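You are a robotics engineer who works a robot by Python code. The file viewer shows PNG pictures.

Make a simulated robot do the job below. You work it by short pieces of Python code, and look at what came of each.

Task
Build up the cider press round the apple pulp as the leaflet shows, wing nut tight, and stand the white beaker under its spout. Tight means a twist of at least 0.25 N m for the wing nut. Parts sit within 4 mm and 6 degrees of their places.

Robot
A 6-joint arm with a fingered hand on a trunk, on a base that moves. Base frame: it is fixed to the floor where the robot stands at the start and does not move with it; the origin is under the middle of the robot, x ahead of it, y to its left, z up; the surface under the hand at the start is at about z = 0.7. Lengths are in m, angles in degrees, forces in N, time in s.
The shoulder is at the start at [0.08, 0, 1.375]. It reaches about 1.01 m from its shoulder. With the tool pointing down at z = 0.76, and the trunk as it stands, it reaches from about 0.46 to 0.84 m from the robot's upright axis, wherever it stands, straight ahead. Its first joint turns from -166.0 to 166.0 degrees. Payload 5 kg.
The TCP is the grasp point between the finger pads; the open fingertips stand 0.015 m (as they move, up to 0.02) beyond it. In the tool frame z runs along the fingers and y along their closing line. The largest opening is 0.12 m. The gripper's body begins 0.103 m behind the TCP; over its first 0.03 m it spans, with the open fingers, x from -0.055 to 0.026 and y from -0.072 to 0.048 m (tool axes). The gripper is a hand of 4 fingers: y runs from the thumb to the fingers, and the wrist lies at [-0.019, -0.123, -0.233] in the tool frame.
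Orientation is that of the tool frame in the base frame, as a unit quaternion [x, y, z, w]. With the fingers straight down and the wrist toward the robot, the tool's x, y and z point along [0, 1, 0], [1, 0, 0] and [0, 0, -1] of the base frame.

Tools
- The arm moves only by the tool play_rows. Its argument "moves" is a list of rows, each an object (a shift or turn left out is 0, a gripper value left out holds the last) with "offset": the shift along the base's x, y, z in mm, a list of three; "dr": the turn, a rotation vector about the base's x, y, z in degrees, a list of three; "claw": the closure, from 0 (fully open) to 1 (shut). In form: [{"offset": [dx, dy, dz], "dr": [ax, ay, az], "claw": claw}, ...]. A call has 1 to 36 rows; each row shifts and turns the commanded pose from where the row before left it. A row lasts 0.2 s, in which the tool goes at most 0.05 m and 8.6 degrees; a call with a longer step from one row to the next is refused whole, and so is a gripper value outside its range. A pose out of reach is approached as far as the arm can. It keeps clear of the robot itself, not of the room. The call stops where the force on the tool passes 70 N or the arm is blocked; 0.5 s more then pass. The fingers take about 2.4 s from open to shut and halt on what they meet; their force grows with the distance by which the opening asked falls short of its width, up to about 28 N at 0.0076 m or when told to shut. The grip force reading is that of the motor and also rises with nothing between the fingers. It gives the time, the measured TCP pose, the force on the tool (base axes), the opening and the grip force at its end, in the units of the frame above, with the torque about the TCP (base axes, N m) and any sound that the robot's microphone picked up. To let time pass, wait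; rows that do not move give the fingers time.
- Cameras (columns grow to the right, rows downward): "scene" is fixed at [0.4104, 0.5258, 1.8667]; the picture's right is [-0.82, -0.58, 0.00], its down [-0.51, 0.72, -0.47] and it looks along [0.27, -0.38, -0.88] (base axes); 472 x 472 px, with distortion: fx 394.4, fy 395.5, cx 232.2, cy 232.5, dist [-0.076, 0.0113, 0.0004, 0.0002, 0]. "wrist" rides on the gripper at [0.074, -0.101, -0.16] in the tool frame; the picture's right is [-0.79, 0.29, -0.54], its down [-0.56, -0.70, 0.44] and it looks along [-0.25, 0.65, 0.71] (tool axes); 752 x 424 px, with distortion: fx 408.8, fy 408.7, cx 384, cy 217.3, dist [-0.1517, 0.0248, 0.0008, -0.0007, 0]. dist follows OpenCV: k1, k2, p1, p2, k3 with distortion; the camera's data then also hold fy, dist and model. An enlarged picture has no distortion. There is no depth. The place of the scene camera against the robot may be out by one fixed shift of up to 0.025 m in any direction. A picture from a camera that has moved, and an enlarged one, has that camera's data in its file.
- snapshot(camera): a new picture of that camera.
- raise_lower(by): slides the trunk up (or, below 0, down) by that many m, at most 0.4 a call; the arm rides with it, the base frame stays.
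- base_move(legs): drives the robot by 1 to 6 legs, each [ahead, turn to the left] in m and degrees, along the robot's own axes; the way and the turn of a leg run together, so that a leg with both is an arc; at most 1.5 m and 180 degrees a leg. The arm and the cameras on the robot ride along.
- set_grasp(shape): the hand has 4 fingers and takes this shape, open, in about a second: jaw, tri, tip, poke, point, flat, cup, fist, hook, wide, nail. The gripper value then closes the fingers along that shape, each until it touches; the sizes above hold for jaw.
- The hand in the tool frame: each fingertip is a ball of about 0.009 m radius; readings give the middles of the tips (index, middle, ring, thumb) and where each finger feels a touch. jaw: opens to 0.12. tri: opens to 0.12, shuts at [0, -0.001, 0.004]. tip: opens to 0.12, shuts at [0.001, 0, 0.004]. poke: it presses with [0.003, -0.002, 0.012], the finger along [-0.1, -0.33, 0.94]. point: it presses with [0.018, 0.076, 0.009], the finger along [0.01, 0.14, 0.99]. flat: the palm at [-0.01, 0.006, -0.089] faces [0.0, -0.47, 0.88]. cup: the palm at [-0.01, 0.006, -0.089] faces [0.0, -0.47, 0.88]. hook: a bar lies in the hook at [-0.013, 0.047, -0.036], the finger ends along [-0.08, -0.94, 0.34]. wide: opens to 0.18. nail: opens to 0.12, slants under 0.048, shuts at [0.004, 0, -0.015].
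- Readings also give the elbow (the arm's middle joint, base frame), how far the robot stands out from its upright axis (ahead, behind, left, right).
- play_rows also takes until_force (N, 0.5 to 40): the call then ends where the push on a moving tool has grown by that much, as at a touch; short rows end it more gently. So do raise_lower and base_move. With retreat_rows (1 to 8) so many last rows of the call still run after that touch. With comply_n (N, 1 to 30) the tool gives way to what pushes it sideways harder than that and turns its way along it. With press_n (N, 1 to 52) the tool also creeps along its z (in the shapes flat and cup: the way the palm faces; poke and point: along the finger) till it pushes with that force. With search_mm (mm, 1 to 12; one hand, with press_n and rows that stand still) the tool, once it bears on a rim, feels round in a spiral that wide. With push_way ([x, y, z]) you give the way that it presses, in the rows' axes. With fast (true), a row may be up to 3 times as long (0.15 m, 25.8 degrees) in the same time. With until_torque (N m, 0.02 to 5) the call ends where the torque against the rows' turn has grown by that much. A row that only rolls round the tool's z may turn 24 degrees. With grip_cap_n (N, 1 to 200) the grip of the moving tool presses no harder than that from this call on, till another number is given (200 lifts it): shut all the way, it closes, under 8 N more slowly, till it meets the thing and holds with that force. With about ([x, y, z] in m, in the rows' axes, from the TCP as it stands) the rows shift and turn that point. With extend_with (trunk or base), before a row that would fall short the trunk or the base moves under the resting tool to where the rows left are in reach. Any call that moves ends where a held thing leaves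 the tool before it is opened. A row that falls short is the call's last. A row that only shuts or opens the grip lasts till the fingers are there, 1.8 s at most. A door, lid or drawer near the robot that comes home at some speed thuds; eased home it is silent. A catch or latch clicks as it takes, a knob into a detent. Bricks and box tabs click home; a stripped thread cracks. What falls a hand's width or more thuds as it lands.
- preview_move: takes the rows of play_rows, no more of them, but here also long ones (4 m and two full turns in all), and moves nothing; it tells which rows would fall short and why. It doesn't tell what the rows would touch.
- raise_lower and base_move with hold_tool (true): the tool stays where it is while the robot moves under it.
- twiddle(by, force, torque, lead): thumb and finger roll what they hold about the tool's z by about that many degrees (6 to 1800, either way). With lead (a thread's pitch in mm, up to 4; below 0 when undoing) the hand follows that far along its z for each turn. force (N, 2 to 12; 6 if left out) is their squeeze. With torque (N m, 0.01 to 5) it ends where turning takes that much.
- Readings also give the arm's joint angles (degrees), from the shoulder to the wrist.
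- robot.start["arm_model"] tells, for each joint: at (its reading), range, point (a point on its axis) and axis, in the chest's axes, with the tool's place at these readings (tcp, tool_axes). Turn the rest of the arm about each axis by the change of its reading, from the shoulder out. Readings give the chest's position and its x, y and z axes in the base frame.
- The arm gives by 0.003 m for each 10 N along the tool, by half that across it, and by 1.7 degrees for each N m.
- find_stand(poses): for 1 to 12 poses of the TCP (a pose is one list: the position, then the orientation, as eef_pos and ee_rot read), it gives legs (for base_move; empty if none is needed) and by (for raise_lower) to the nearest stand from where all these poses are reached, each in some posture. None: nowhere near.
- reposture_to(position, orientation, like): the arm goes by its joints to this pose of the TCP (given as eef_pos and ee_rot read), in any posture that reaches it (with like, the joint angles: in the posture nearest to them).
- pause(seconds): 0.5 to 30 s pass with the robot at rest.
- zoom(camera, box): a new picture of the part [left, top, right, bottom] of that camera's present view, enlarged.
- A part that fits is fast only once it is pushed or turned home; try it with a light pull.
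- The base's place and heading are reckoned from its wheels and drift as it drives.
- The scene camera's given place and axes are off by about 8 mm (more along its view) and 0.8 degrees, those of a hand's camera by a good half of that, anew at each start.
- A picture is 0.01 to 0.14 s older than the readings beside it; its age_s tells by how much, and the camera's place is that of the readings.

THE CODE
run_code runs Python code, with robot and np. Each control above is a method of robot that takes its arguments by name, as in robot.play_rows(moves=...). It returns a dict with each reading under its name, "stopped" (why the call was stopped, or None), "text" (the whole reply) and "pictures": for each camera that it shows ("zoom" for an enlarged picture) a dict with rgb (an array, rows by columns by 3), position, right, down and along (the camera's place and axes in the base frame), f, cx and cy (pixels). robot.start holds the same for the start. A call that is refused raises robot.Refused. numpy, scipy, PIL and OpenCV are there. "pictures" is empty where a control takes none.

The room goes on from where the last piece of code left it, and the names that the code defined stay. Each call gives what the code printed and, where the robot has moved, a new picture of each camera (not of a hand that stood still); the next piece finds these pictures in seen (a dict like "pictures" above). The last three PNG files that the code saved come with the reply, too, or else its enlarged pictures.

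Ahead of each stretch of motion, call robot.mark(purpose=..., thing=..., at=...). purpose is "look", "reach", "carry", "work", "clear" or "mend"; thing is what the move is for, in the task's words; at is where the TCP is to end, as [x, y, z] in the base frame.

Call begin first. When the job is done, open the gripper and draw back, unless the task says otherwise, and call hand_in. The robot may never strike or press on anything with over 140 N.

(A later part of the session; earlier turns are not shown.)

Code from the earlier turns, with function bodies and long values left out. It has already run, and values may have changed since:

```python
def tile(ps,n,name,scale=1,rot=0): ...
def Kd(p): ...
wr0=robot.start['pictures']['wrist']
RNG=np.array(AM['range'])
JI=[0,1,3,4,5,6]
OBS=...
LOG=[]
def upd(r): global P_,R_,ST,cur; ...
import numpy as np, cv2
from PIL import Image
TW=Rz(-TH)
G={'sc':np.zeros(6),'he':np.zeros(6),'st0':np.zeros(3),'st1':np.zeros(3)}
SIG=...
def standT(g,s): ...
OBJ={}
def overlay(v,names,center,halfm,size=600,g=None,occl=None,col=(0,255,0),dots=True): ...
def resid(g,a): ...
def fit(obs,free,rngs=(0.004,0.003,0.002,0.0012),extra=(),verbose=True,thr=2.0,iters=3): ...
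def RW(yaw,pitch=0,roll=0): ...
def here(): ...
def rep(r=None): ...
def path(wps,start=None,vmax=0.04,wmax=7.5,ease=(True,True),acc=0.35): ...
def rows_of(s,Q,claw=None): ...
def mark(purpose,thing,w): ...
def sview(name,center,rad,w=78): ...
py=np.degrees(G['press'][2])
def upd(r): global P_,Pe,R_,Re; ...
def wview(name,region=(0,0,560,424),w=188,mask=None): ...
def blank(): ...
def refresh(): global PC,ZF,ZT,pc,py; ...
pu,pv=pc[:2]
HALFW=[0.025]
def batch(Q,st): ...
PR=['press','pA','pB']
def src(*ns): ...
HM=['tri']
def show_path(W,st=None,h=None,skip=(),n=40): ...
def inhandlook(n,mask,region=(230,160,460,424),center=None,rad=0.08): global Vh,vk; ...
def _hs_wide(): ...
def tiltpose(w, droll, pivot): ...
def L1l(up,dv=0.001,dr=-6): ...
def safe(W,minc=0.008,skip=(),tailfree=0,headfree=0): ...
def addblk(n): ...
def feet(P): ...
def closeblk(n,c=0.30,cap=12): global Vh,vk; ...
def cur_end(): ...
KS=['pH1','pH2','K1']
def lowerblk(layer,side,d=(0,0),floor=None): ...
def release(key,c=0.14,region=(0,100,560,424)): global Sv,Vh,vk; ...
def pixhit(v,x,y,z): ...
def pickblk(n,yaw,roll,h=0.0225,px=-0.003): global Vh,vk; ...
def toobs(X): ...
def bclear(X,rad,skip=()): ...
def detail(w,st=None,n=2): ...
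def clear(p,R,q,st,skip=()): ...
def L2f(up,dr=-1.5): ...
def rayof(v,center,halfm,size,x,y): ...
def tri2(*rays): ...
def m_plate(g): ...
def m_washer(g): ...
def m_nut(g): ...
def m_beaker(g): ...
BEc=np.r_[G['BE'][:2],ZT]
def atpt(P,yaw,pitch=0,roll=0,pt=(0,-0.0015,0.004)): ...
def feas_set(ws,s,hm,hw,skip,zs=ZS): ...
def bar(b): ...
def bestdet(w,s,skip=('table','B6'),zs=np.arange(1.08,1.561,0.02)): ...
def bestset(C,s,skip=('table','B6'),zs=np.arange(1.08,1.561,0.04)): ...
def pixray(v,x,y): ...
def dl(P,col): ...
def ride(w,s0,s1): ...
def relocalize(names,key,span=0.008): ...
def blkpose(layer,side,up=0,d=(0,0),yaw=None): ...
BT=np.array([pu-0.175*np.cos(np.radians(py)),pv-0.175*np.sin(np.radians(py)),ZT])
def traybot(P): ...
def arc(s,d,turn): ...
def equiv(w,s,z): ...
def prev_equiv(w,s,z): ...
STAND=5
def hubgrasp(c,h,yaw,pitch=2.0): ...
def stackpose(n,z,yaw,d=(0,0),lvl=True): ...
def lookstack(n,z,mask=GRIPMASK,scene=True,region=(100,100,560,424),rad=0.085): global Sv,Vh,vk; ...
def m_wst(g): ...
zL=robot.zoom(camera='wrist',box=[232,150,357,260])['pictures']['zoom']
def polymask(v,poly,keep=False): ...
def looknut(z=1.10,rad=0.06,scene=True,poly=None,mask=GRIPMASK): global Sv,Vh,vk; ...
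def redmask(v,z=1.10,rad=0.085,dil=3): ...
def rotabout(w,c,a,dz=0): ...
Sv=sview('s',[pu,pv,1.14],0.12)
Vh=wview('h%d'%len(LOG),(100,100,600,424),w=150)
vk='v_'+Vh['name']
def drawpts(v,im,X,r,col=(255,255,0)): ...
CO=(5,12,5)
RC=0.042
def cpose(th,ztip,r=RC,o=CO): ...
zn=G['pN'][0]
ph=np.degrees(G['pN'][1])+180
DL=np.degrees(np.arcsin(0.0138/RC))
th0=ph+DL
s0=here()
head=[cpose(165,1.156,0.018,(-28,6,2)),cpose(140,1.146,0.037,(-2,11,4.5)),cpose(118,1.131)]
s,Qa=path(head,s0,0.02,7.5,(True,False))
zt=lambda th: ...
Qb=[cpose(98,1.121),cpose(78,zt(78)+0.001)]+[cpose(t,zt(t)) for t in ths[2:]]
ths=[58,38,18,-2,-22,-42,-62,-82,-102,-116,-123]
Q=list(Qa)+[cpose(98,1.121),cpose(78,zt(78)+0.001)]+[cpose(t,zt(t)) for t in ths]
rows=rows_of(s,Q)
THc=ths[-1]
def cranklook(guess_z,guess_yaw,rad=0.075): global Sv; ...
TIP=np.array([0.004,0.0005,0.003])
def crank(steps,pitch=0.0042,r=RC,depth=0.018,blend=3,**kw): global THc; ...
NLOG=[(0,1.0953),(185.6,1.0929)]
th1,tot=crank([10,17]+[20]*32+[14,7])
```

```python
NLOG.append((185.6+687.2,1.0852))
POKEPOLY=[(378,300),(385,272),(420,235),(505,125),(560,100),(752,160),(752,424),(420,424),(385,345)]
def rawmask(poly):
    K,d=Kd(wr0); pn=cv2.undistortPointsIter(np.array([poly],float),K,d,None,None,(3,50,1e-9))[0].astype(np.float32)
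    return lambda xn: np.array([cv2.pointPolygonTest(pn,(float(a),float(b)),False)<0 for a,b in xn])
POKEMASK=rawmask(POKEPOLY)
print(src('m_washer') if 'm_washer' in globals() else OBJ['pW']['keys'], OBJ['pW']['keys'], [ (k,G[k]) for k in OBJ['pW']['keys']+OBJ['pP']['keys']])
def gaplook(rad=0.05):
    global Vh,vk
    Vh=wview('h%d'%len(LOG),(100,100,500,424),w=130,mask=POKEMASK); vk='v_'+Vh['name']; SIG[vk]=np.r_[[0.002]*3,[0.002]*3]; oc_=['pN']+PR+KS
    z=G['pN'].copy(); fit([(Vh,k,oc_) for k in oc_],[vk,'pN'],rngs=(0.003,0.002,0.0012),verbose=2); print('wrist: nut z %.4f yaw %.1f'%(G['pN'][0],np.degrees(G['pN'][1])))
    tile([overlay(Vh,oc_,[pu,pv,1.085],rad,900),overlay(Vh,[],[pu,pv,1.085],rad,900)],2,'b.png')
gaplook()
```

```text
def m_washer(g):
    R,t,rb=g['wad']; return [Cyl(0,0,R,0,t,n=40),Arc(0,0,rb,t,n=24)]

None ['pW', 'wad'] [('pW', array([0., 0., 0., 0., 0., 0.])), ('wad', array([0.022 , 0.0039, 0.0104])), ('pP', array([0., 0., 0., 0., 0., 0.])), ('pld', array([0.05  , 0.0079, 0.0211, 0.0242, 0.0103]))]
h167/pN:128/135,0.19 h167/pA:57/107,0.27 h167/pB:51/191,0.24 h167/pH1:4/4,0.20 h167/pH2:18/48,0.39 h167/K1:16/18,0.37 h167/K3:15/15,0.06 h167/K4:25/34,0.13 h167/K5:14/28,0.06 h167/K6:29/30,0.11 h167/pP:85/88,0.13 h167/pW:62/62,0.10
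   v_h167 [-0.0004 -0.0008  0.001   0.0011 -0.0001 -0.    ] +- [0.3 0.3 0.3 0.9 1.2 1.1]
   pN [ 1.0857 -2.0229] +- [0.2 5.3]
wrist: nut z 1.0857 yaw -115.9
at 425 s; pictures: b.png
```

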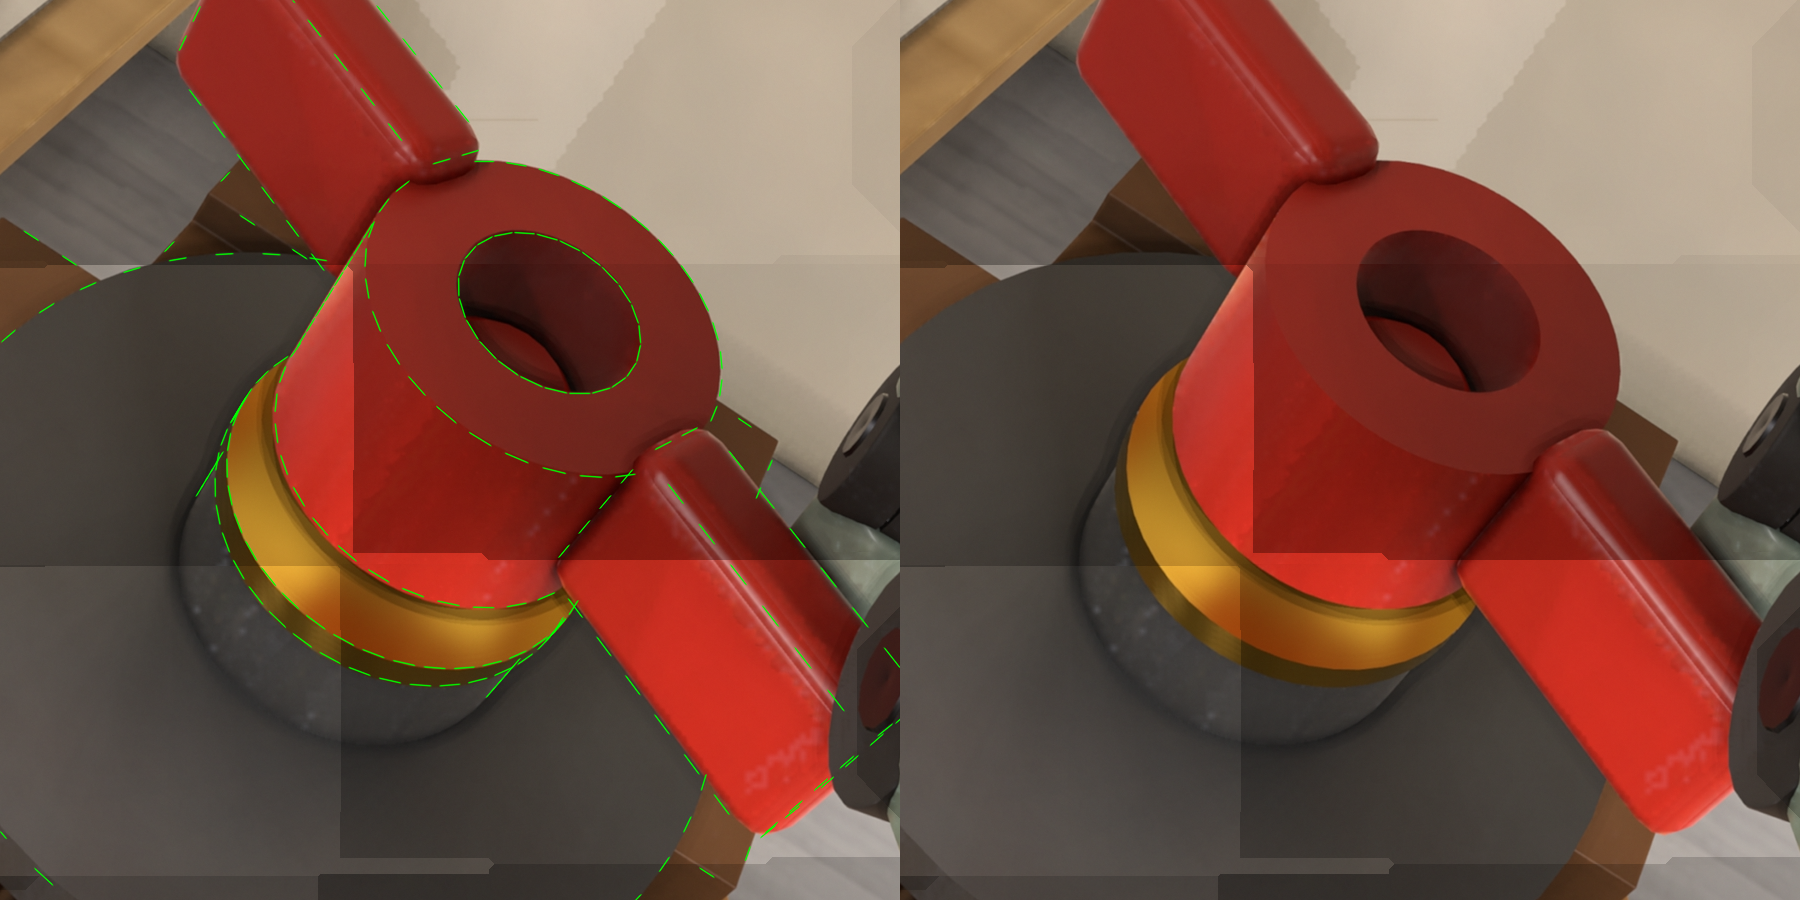

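```python
G['pN'][0]=1.0855
th1,tot=crank([10,17]+[20]*32+[14,7],pitch=0.004,depth=0.0175)
cranklook(G['pN'][0]-0.004*tot/360,th1-DL); gaplook()
```

```text
t 432.9 stop None W [ 0.7557 -0.2395  1.0988] [ 5.2 12.1  5.1] F [ 0.5  0.9 -0.8] T [0.01 0.02 0.02] w 0.0 gf 0.1 trunk 1.557 q [-43.0, 7.4, 0.0, 113.1, 6.5, -71.6, -0.9]
   > touch: [[0.0049, -0.0065, 0.0018], -, -, -]
   > joints allow a turn about the tool's z of: [90.0, -110.0]
[[0.0039, 0.0016, 0.0025], [-0.0115, -0.0042, -0.0551], [-0.0332, -0.008, -0.0645], [0.008, -0.0042, -0.0489]]
nut z 1.0776 yaw -82.5 95 130
tip r,th,z [  42.8  -62.8 1097.1]
h168/pN:125/131,0.16 h168/pA:41/111,0.27 h168/pB:6/177,0.16 h168/pH1:5/5,0.23 h168/pH2:5/55,0.65 h168/K3:16/16,0.08 h168/K4:19/34,0.17 h168/K5:3/28,0.45 h168/K6:25/30,0.12 h168/pP:75/83,0.12 h168/pW:60/60,0.15
   v_h168 [-0.0001 -0.001   0.0005  0.0011  0.0009 -0.0004] +- [0.3 0.3 0.4 1.1 1.4 1.3]
   pN [ 1.0781 -1.434 ] +- [0.3 5.7]
wrist: nut z 1.0781 yaw -82.2
at 433 s; pictures: scene, wrist, a.png, b.png
```

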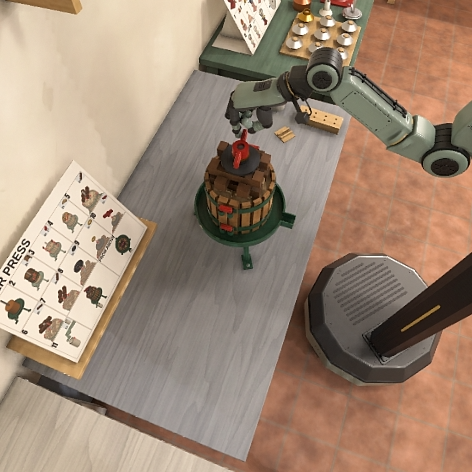

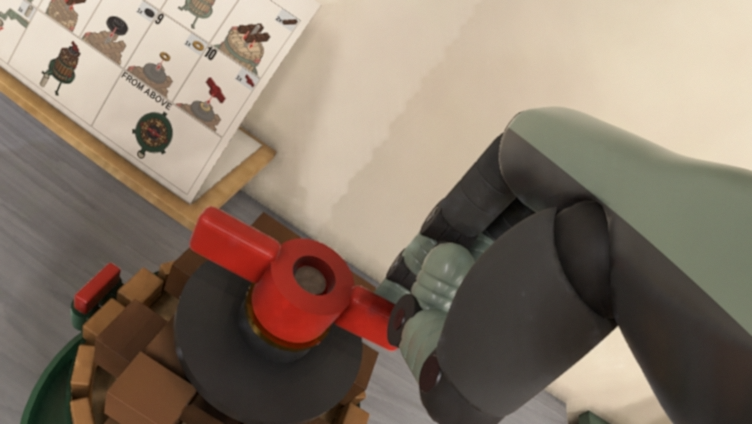

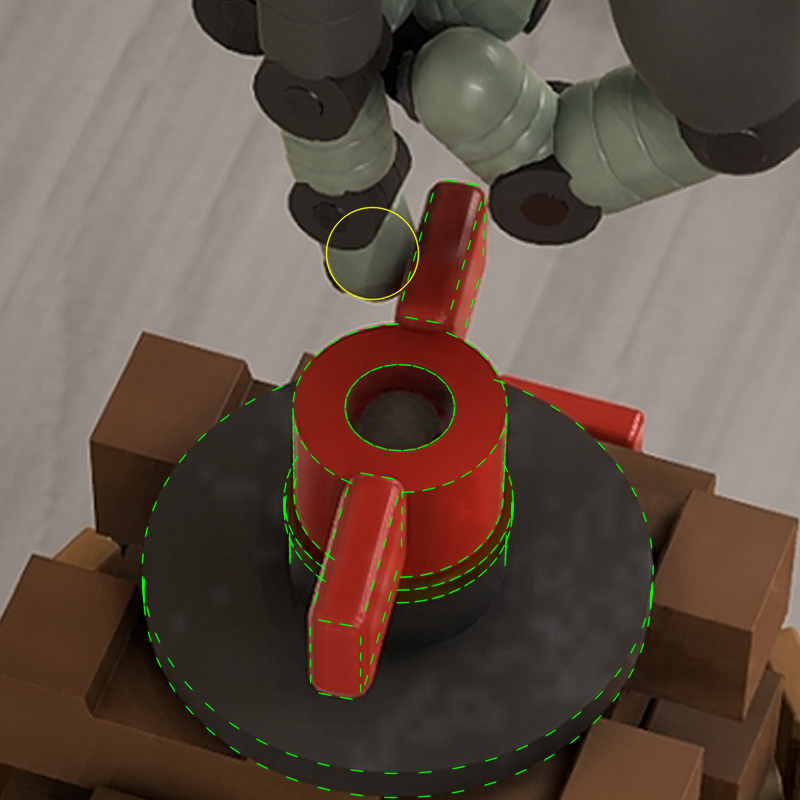

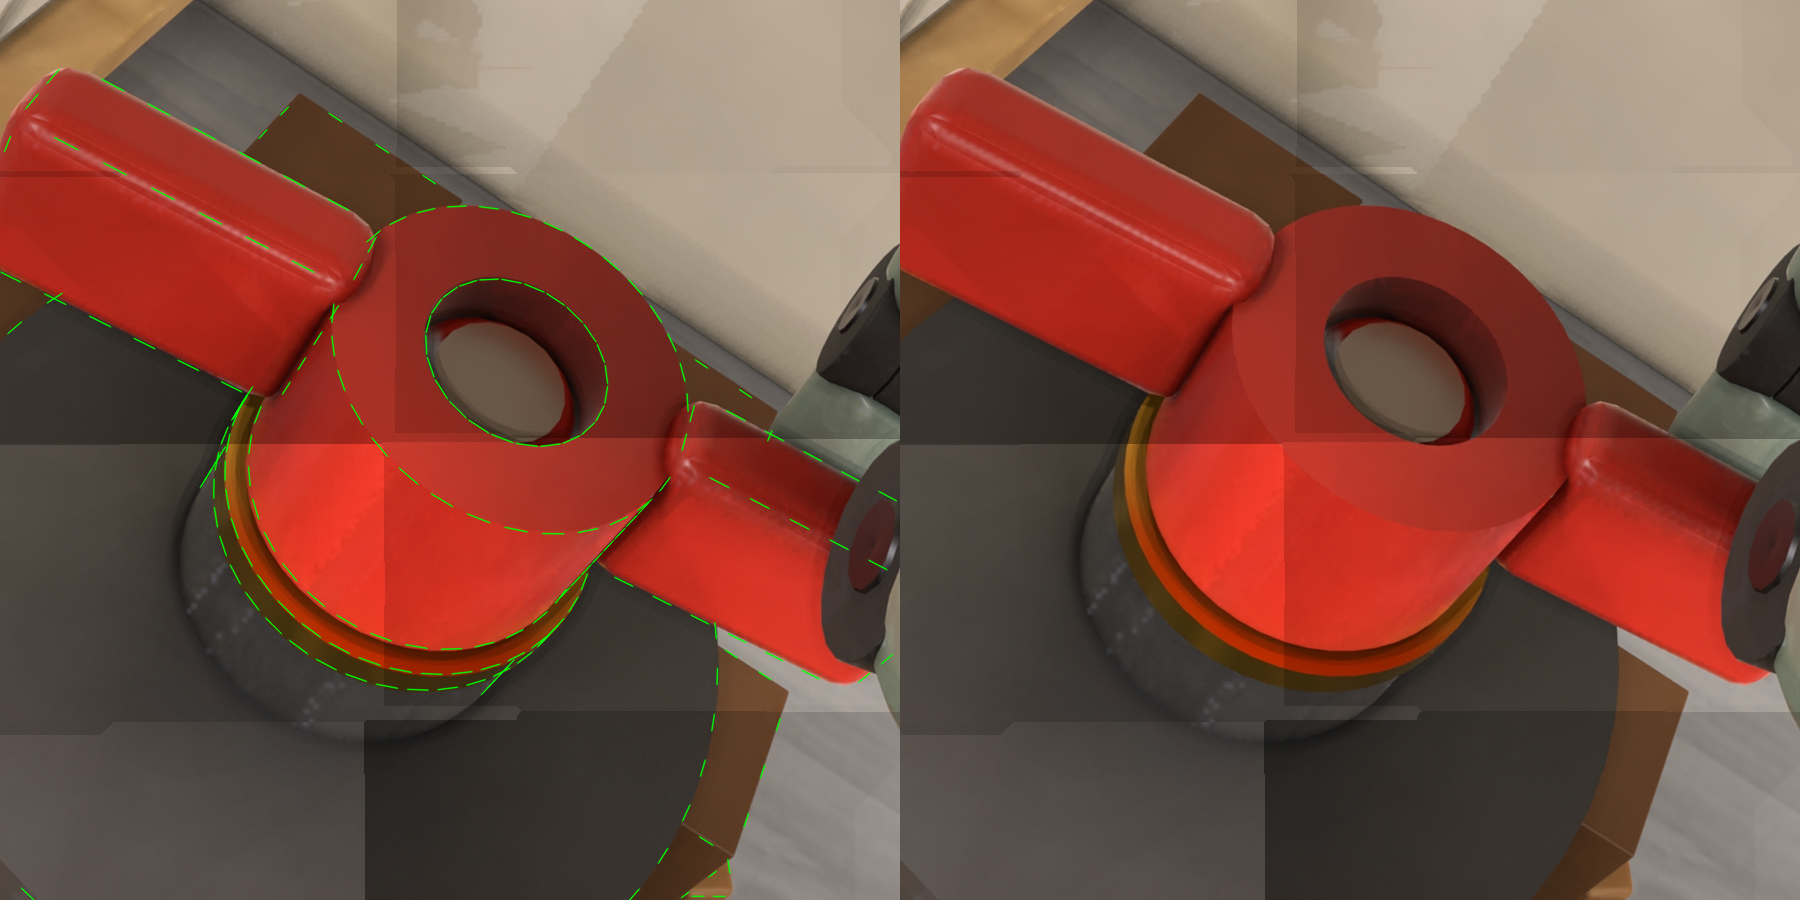

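```python
G['pN'][0]=1.0778
def torq():
    w=here(); Rw=RW(*w[3:]); t=w[:3]+Rw@np.array(cur['fingertips'][0]); F=TW@np.array(cur['ft_force']); Rs,_=standT(G,STAND); F=Rs@F; T=Rs@TW@np.array(cur['wrist_torque'])
    d=t-[pu,pv,0]; a=w[:3]-[pu,pv,0]; print('torque from force at tip %.3f, from wrench %.3f'%(d[0]*F[1]-d[1]*F[0],a[0]*F[1]-a[1]*F[0]+T[2]),'F',np.round(F,1))
th1,tot=crank([6.5]*36,pitch=0.004,depth=0.017,blend=6,until_force=4); torq()
cranklook(G['pN'][0]-0.0015,th1-DL)
```

```text
t 437.9 stop stopped in row 23: the force on the tool changed by as much as was asked; the commanded pose now lies on the row's line, as far along as the tool got W [ 0.6958 -0.1886  1.0952] [ 5.2 12.   5. ] F [-0.4 -0.5 -0.6] T [-0.04  0.03  0.01] w 0.0 gf 0.1 trunk 1.557 q [-51.7, 0.2, 0.0, 121.3, -0.4, -72.3, 7.0]
   > joints allow a turn about the tool's z of: [80.0, -100.0]
   > stopped in row 23: the force on the tool changed by as much as was asked; the commanded pose now lies on the row's line, as far along as the tool got
[[0.0041, -0.0007, 0.0032], [-0.0115, -0.0042, -0.0551], [-0.0332, -0.008, -0.0645], [0.0067, -0.0054, -0.0478]]
torque from force at tip 0.027, from wrench 0.035 F [-0.4 -0.5 -0.6]
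nut z 1.0761 yaw 142.7 97 126
tip r,th,z [  44.4  163.  1092.3]
at 438 s; pictures: scene, wrist, a.png
```

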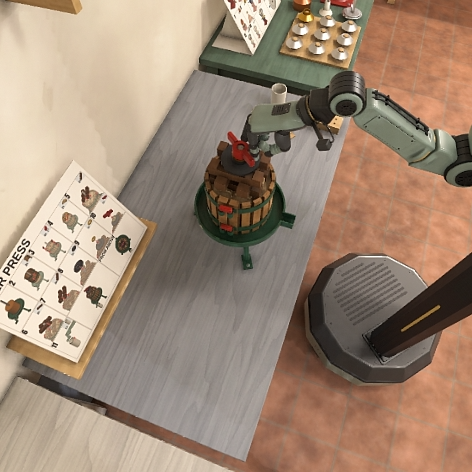

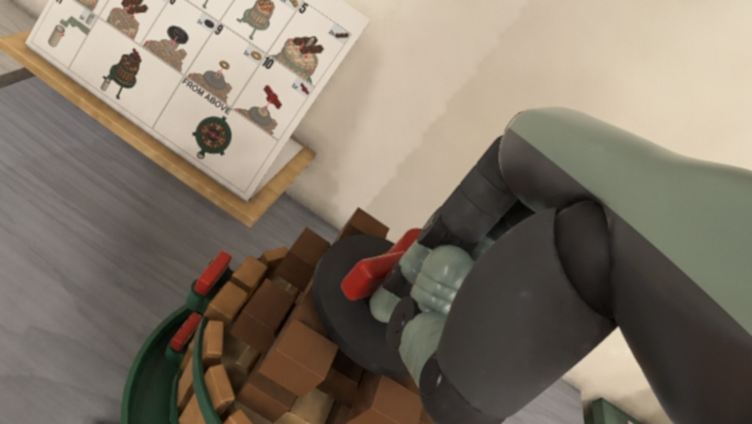

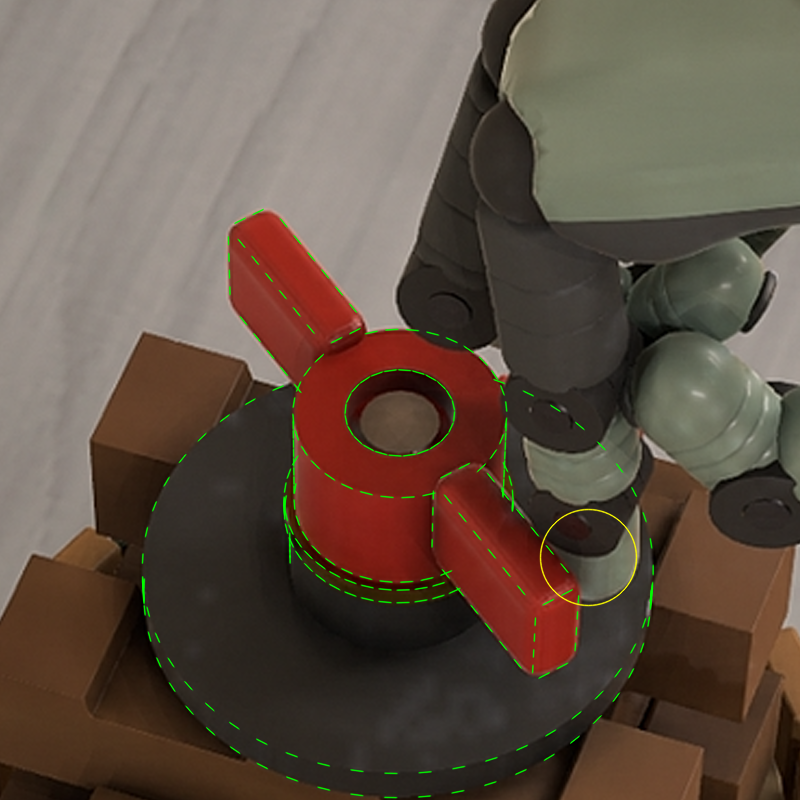

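```python
th1,tot=crank([2.5]*4,pitch=0.004,r=0.043,depth=0.0162,blend=4,until_force=12); torq()
cranklook(G['pN'][0],np.degrees(G['pN'][1])-3)
```

```text
t 439.2 stop None W [ 0.6976 -0.1848  1.0961] [ 4.6 12.   4.9] F [-4.7 -5.4  1. ] T [ 0.02 -0.01 -0.01] w 0.0 gf 0.1 trunk 1.558 q [-52.9, 0.7, 0.0, 120.8, -2.0, -72.3, 8.6]
   > touch: [[0.0099, 0.0079, -0.0009], -, -, -]
   > joints allow a turn about the tool's z of: [80.0, -100.0]
[[0.0041, -0.0007, 0.0032], [-0.0115, -0.0042, -0.0551], [-0.0332, -0.008, -0.0645], [0.0067, -0.0054, -0.0478]]
torque from force at tip 0.298, from wrench 0.265 F [-4.7 -5.4  1. ]
nut z 1.0761 yaw 137.3 84 110
tip r,th,z [  44.   157.7 1093.1]
at 439 s; pictures: scene, wrist, a.png
```

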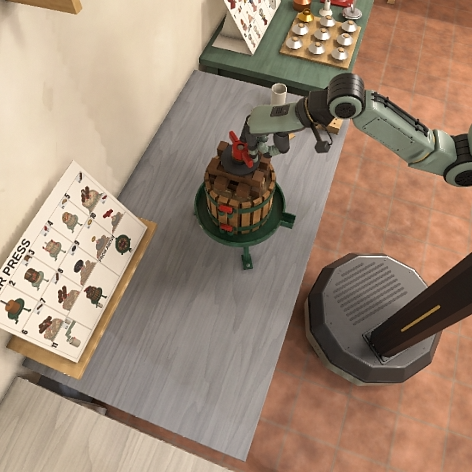

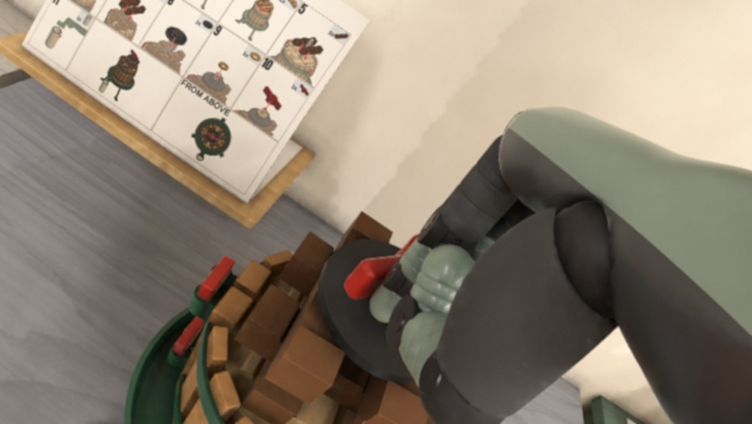

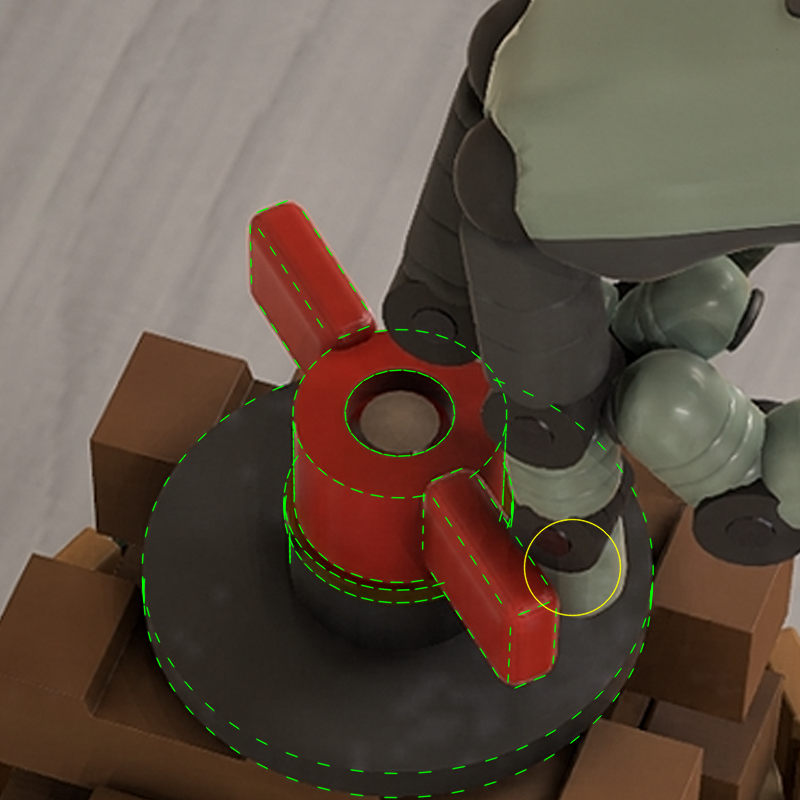

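```python
th1,tot=crank([2.25]*4,pitch=0.004,r=0.0435,depth=0.017,blend=4,until_force=7); torq()
cranklook(G['pN'][0],np.degrees(G['pN'][1])-6)
```

```text
t 440.6 stop None W [ 0.6998 -0.1802  1.0959] [ 5.  12.   4.9] F [-5.9 -9.8  1.8] T [-0.01 -0.02 -0.05] w 0.0 gf 0.1 trunk 1.557 q [-53.6, 1.0, 0.0, 120.3, -2.3, -72.1, 8.8]
   > touch: [[0.0081, 0.0099, 0.0054], -, -, -]
   > joints allow a turn about the tool's z of: [80.0, -110.0]
[[0.0043, -0.0006, 0.004], [-0.0115, -0.0042, -0.0551], [-0.0332, -0.008, -0.0645], [0.0072, -0.0034, -0.0483]]
torque from force at tip 0.503, from wrench 0.423 F [-5.9 -9.8  1.8]
nut z 1.0760 yaw 129.7 73 104
tip r,th,z [  43.9  150.6 1092.2]
at 441 s; pictures: scene, wrist, a.png
```

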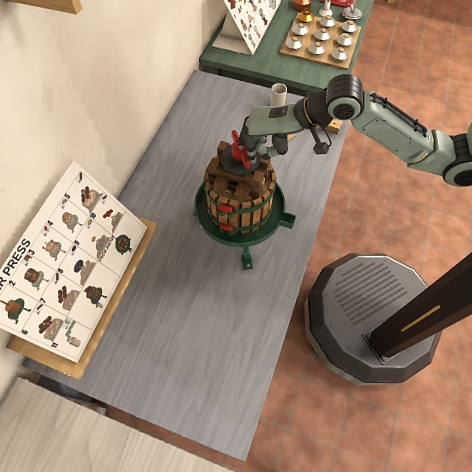

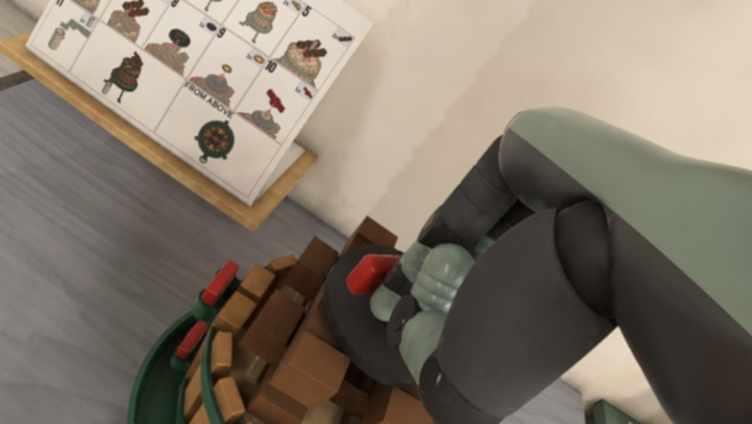

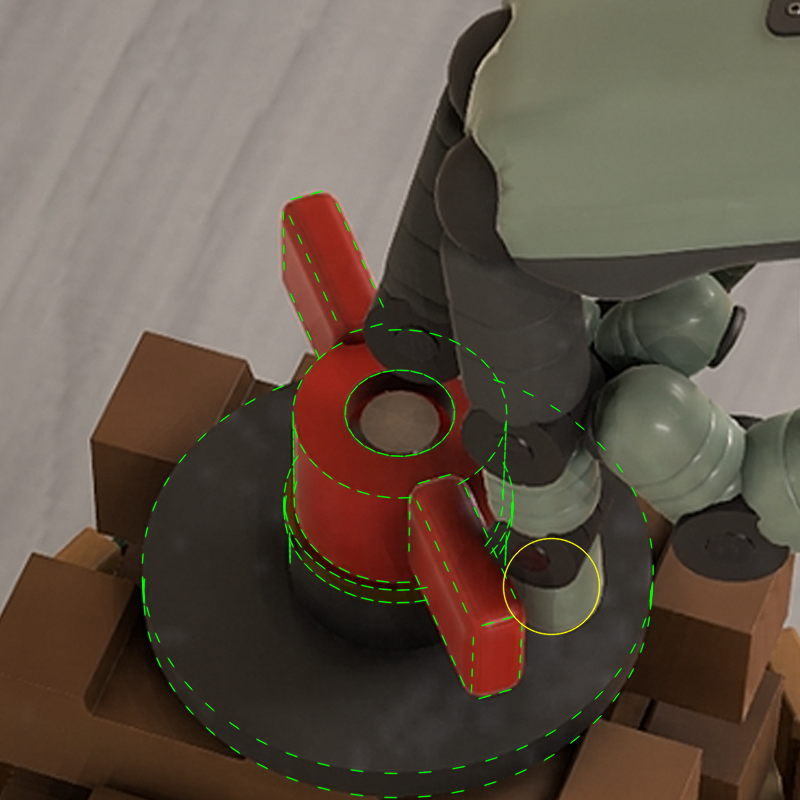

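```python
im=zL['rgb']; crop=im[255:335,300:385]; Image.fromarray(cv2.resize(crop,None,fx=11,fy=11,interpolation=cv2.INTER_CUBIC)).save('a.png')
print(G['prd'], G['bed'], BT); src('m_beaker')
```

```text
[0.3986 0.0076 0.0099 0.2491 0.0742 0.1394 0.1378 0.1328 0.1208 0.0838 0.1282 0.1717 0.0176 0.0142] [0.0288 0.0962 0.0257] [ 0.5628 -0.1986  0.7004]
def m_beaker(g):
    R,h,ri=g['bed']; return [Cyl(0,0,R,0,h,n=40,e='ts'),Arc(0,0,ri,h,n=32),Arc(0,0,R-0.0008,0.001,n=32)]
at 441 s; pictures: a.png
```

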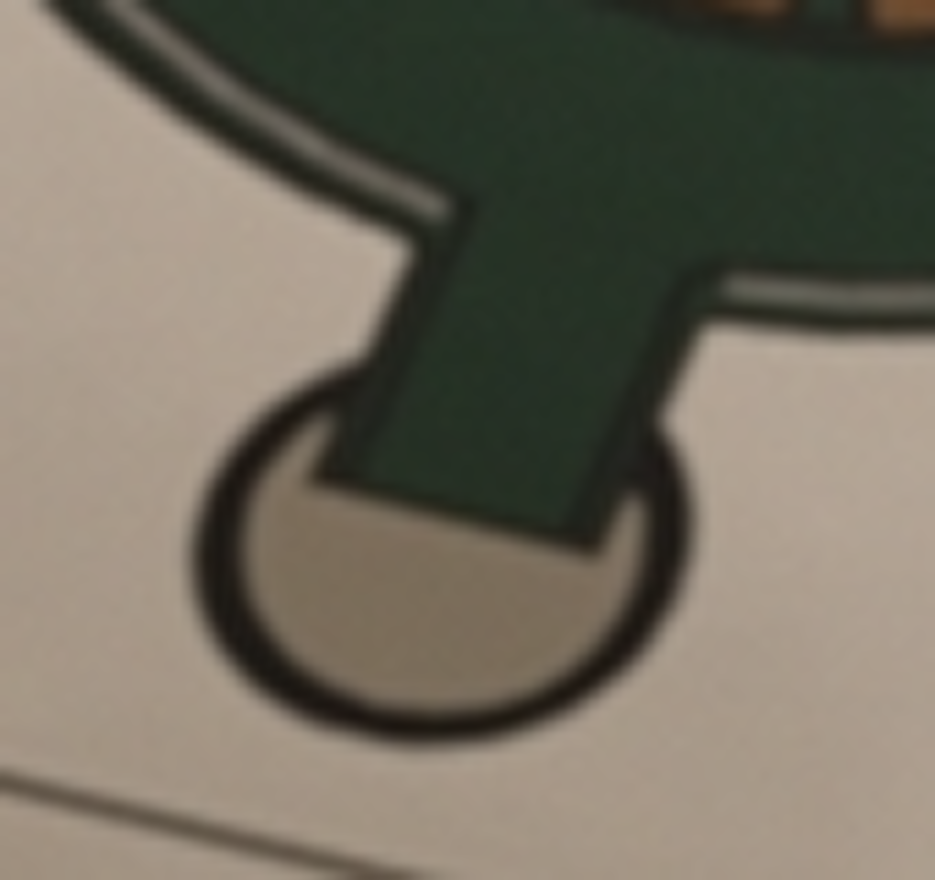

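```python
BT=np.r_[np.array([pu,pv])-0.1757*np.array([np.cos(np.radians(py)),np.sin(np.radians(py))]),ZT]; print(BT,BEc)
import inspect
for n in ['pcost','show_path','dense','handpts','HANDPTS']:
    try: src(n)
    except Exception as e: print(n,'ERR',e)
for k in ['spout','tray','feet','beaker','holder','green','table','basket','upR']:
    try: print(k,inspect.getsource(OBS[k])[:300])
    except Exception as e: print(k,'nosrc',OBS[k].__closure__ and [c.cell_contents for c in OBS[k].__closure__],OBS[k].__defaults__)
HM[0]='tri'; HALFW[0]=0.04
q,ov,X,rad,p_,R__=batch([here()],ST); print(X.shape, np.round(np.c_[(X[0]-p_[0])@R__[0],rad],3)[18:])
blank()
```

```text
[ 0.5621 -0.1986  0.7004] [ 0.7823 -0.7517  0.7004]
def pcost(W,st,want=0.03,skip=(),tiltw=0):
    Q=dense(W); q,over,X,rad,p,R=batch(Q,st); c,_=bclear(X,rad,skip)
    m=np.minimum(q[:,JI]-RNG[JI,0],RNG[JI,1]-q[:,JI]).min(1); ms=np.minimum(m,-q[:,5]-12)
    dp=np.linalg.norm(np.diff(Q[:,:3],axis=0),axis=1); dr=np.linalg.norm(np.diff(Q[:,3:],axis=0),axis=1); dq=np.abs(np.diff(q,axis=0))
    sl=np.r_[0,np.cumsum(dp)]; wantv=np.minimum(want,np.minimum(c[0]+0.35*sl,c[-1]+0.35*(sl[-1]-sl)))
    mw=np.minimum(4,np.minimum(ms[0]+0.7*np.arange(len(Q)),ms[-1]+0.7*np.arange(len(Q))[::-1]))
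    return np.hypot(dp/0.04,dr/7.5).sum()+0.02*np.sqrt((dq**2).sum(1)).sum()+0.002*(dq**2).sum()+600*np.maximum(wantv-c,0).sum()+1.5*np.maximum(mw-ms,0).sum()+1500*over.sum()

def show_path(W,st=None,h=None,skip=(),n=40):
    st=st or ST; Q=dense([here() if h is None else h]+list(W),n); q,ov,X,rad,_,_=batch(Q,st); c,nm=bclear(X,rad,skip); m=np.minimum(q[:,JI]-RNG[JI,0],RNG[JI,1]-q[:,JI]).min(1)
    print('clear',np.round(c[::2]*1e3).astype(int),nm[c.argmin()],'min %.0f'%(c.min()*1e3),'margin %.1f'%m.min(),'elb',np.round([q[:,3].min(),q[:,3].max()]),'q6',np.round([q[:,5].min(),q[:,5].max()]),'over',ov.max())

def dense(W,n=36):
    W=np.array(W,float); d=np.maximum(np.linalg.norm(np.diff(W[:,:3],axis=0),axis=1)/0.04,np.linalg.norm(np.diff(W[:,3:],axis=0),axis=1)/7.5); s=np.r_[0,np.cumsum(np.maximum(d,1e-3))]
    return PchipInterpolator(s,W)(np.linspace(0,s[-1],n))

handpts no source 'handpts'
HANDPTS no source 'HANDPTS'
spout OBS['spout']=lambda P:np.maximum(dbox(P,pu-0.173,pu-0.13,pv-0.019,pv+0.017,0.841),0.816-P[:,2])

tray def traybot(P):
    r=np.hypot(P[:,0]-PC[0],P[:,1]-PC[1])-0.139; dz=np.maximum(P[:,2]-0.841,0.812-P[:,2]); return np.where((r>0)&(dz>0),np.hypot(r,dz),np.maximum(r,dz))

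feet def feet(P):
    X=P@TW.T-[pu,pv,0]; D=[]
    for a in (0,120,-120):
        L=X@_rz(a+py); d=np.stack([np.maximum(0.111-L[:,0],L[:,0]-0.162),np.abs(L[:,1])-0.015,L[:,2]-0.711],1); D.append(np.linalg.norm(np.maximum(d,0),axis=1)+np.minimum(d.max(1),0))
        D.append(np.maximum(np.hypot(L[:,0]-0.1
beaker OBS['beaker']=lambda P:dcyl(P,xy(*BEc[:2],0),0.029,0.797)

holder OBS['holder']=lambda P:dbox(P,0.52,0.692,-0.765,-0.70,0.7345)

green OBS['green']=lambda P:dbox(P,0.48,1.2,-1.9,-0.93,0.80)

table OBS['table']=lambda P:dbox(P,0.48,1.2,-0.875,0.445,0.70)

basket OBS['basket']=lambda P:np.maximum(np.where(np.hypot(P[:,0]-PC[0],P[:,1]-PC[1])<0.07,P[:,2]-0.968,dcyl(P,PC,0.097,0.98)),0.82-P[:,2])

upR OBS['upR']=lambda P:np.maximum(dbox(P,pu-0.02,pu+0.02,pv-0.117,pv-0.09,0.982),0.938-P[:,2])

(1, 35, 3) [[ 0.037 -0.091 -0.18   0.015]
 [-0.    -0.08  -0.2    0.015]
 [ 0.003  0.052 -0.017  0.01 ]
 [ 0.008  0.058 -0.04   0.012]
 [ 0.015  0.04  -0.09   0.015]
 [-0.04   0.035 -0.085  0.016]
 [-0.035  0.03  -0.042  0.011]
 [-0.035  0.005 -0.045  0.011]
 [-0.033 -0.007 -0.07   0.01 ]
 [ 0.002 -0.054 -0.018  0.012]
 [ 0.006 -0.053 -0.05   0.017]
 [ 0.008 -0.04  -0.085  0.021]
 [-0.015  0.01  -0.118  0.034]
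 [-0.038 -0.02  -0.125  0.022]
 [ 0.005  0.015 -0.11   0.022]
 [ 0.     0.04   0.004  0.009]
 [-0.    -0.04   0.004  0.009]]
at 441 s; pictures: z.png
```

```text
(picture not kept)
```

```python
HM[0]='tri'; HALFW[0]=0.043
def bpose(c,yaw,roll,h=0.058,dz=0): return atpt(np.array(c)+[0,0,h+dz],yaw,0,roll,pt=(0,0,0.003))
zs=np.arange(1.0,1.561,0.04)
def table(c,roll,yaws,skip,st=None,h=0.058):
    st=st or ST
    for y in yaws:
        s=''
        for z in zs:
            q,ov,X,rad,_,_=batch([bpose(c,y,roll,h)],st[:3]+(z,)); c1=bclear(X[:,:18],rad[:18])[0][0]; c2,nm=bclear(X[:,18:],rad[18:],skip); m=np.minimum(q[0,JI]-RNG[JI,0],RNG[JI,1]-q[0,JI])
            s+=' %5s'%('far' if ov[0]>0 else 'j%d'%(JI[m.argmin()]+1) if m.min()<2 else 'elb' if not 20<q[0,3]<140 else 'q6' if q[0,5]>-12 else 'arm' if c1<0.015 else nm[0][:5] if c2[0]<0.006 else '%d/%d'%(m.min(),c2[0]*1e3))
        print('%4d'%y,s)
print('     '+' '.join('%5.2f'%z for z in zs))
for roll in (-45,-55,-65,-75):
    print('roll',roll,'pick'); table(BEc,roll,range(-15,106,15),('beaker',))
    print('roll',roll,'place'); table(BT,roll,range(15,166,15),('beaker',))
blank()
```

```text
1.00  1.04  1.08  1.12  1.16  1.20  1.24  1.28  1.32  1.36  1.40  1.44  1.48  1.52  1.56
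roll -45 pick
 -15    arm   arm 39/42 44/42 48/42 47/42 46/42 46/42 46/42 46/42 31/42   far   far   far   far
   0    arm   arm 42/38 47/38 45/38 43/38 42/38 41/38 41/38 43/38 44/38   far   far   far   far
  15    arm   arm 41/36 46/36 43/36 42/36 40/36 40/36 40/36 41/36 43/36 31/36   far   far   far
  30    arm 33/37 38/37 43/37 45/37 43/37 42/37 41/37 41/37 43/37 43/37   far   far   far   far
  45  25/43 28/43 32/43 36/43 41/43 45/43 46/43 46/43 46/43 40/43 28/43   far   far   far   far
  60  19/47 22/47 25/47 28/47 32/47 36/47 40/47 36/47 29/47   far   far   far   far   far   far
  75  12/48 15/48 17/48 20/48 24/48 27/48 25/48   far   far   far   far   far   far   far   far
  90   6/48  8/48 11/48 15/48   far   far   far   far   far   far   far   far   far   far   far
 105    far   far   far   far   far   far   far   far   far   far   far   far   far   far   far
roll -45 place
  15     j6    j4 spout spout spout spout spout spout spout spout spout spout spout spout spout
  30     j4    j4    j4    j4 spout spout spout    j2    j2    j2    j2 spout spout spout spout
  45     j4    j4    j4    j4    j4    j2    j2    j2    j2    j2    j2    j2    j2    j2 spout
  60     j4    j4    j4    j4    j4    j2    j2    j2    j2    j2    j2    j2    j2    j2    j2
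  75     j4    j4    j4    j4    j4    j2    j2    j2    j2    j2    j2    j2    j2    j2    j2
  90     j4    j4    j4    j4    j4    j2    j2    j2    j2    j2    j2    j2    j2    j2 spout
 105     j4    j4    j4    j4 spout spout spout    j2    j2    j2    j2    j2 spout spout spout
 120     j6    j6    j6    j6 spout spout spout spout spout spout spout spout spout spout    j7
 135     j6    j6    j6    j6    j6    j6    j6 spout spout spout spout spout    j7    j7    j7
 150     j6    j6    j6    j6    j6    j6    j6    j6    j6    j6 spout    j7    j7    j7   far
 165     j6    j6    j6    j6    j6    j6    j6    j6    j6    j6    j7    j7 spout spout   far
roll -55 pick
 -15    arm   arm   arm 48/40 46/40 45/40 45/40 45/40 46/40 38/40   far   far   far   far   far
   0    arm   arm 45/35 43/35 41/35 40/35 39/35 39/35 40/35 41/35 39/35   far   far   far   far
  15    arm   arm 42/33 41/33 39/33 38/33 37/33 36/33 37/33 38/33    q6    q6   far   far   far
  30    arm 40/34 42/34 42/34 40/34 38/34 37/34 37/34 37/34 39/34 33/34   far   far   far   far
  45  32/35 36/35 41/35 45/35 43/35 42/35 41/35 41/35 36/35 26/35 11/35   far   far   far   far
  60  26/38 29/38 32/38 35/38 38/38 39/38 33/38 26/38 18/38  6/38   far   far   far   far   far
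  75  18/47 20/47 22/47 25/47 28/47 23/47 16/47  8/47   far   far   far   far   far   far   far
  90   9/48 11/48 14/48 16/48  9/48   far   far   far   far   far   far   far   far   far   far
 105    far   far   far   far   far   far   far   far   far   far   far   far   far   far   far
roll -55 place
  15  spout spout spout spout spout spout spout spout spout spout spout spout spout spout spout
  30     j4    j4    j4 spout spout spout spout spout    j2 spout spout spout spout spout spout
  45     j4    j4    j4    j4    j2    j2    j2    j2    j2    j2    j2    j2    j2 spout spout
  60     j4    j4    j4    j4    j2    j2    j2    j2    j2    j2    j2    j2    j2    j2 spout
  75     j4    j4    j4    j4    j2    j2    j2    j2    j2    j2    j2    j2    j2    j7    j2
  90     j4    j4    j4    j4    j2    j2    j2    j2    j2    j2    j2    j2    j2    j7    j7
 105     j4    j4    j4    j4    j2    j2    j2    j2    j2    j2    j2    j2  2/11    j7    j7
 120     j4    j4    j4  5/10  9/10  6/10  4/10  3/10  3/10  4/10  5/10  2/10    j7    j7  4/10
 135     j6    j6    j6    j6    j6    j6   3/8   6/8   9/8   7/8    j7    j7    j7   2/8  13/8
 150     j6    j6    j6    j6    j6    j6    j6    j6    j6    j7    j7    j7 spout spout   far
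 165     j6    j6    j6    j6    j6    j6    j6    j6    j6    j6    j6 spout spout   far   far
roll -65 pick
 -15    arm   arm   arm 46/38 45/38 44/38 44/38 45/38 42/38   far   far   far   far   far   far
   0    arm   arm 42/33 40/33 39/33 38/33 37/33 38/33 39/33 42/33 27/33   far   far   far   far
  15    arm   arm 39/30 37/30 35/30 34/30 34/30 34/30 35/30    q6    q6   far   far   far   far
  30    arm 37/27 39/27 37/27 35/27 34/27 34/27 34/27 35/27 23/27    j7   far   far   far   far
  45    arm   arm   arm   arm   arm   arm   arm   arm   arm   arm    j7   far   far   far   far
  60    arm   arm   arm   arm   arm   arm   arm   arm   arm   far   far   far   far   far   far
  75  23/32 25/32 27/32 25/32 19/32 13/32  5/32    j7   far   far   far   far   far   far   far
  90  13/34 15/34 15/34  9/34    j7   far   far   far   far   far   far   far   far   far   far
 105    far   far   far   far   far   far   far   far   far   far   far   far   far   far   far
roll -65 place
  15  spout spout spout spout spout spout spout spout spout spout spout spout spout spout   far
  30     j4    j4 spout spout spout spout spout spout spout spout spout spout spout spout spout
  45     j4    j4    j4    j2    j2    j2    j2    j2    j2    j2    j2    j2   3/9   7/9  14/9
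  60     j4    j4    j4    j2    j2    j2    j2    j2    j2    j2    j2    j2    j2    j2  7/11
  75     j4    j4    j4    j2    j2    j2    j2    j2    j2    j2    j2    j2    j2    j2    j5
  90     j4    j4    j4    j2    j2    j2    j2    j2    j2    j2    j2    j7    j2    j2  6/19
 105     j4    j4    j4    j2    j2    j2    j2    j2    j2    j2    j2    j7    j7  6/20 12/20
 120     j4    j4  2/19  6/19  4/19  2/19    j2    j2    j2    j7    j7    j7  3/19 11/19 22/19
 135     j6    j6    j6    j6  3/15  4/15  6/15  8/15  3/15    j7    j7    j7  8/15 18/15   far
 150     j6    j6    j6    j6    j6    j6    j6    j6    j7    j7    j7  8/10 14/10   far   far
 165     j6    j6    j6    j6    j6    j6    j6    j6    j6    j6    j6   3/6   far   far   far
roll -75 pick
 -15    arm   arm   arm   arm   arm   arm   arm   arm   far   far   far   far   far   far   far
   0    arm   arm   arm   arm   arm   arm   arm   arm   arm   arm   far   far   far   far   far
  15    arm   arm   arm   arm   arm   arm   arm    q6    q6    q6   far   far   far   far   far
  30    arm   arm   arm   arm   arm   arm   arm   arm    j7   arm   arm   far   far   far   far
  45    arm   arm   arm   arm   arm   arm   arm   arm    j7   arm   far   far   far   far   far
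  60    arm   arm   arm   arm   arm   arm   arm    j7    j7   far   far   far   far   far   far
  75    arm   arm   arm   arm   arm    j7    j7   far   far   far   far   far   far   far   far
  90    arm   arm   arm    j7   far   far   far   far   far   far   far   far   far   far   far
 105    far   far   far   far   far   far   far   far   far   far   far   far   far   far   far
roll -75 place
  15   11/9  14/9  15/9  16/9  14/9  13/9  13/9  13/9  14/9  16/9  18/9  22/9  29/9   far   far
  30     j4  4/12  9/12  7/12  5/12  4/12  4/12  4/12  5/12  6/12  9/12 12/12 17/12 26/12   far
  45     j4    j4    j2    j2    j2    j2    j2    j2    j2    j2    j2  3/16  7/16 14/16   far
  60     j4    j4    j2    j2    j2    j2    j2    j2    j2    j2    j2    j2    j2  6/19 16/19
  75     j4    j4    j2    j2    j2    j2    j2    j2    j2    j5    j5    j5    j5    j5    j5
  90     j4    j4    j2    j2    j2    j2    j2    j2    j2    j2    j2    j2    j2  3/27 13/27
 105     j4    j4    j2    j2    j2    j2    j2    j2    j2    j2    j2    j2  4/29 10/29   far
 120     j4    j4   arm   arm    j2    j2    j2    j2    j7    j7   arm   arm   arm   arm   far
 135    arm   arm   arm   arm   arm   arm   arm    j7    j7    j7   arm   arm   arm   far   far
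 150     j6    j6    j6    j6    j6    j6    j6    j7    j7    j6   arm   arm   far   far   far
 165     j6    j6    j6    j6    j6    j6    j6    j6    j6    j6    j6   far   far   far   far
at 441 s; pictures: z.png
```

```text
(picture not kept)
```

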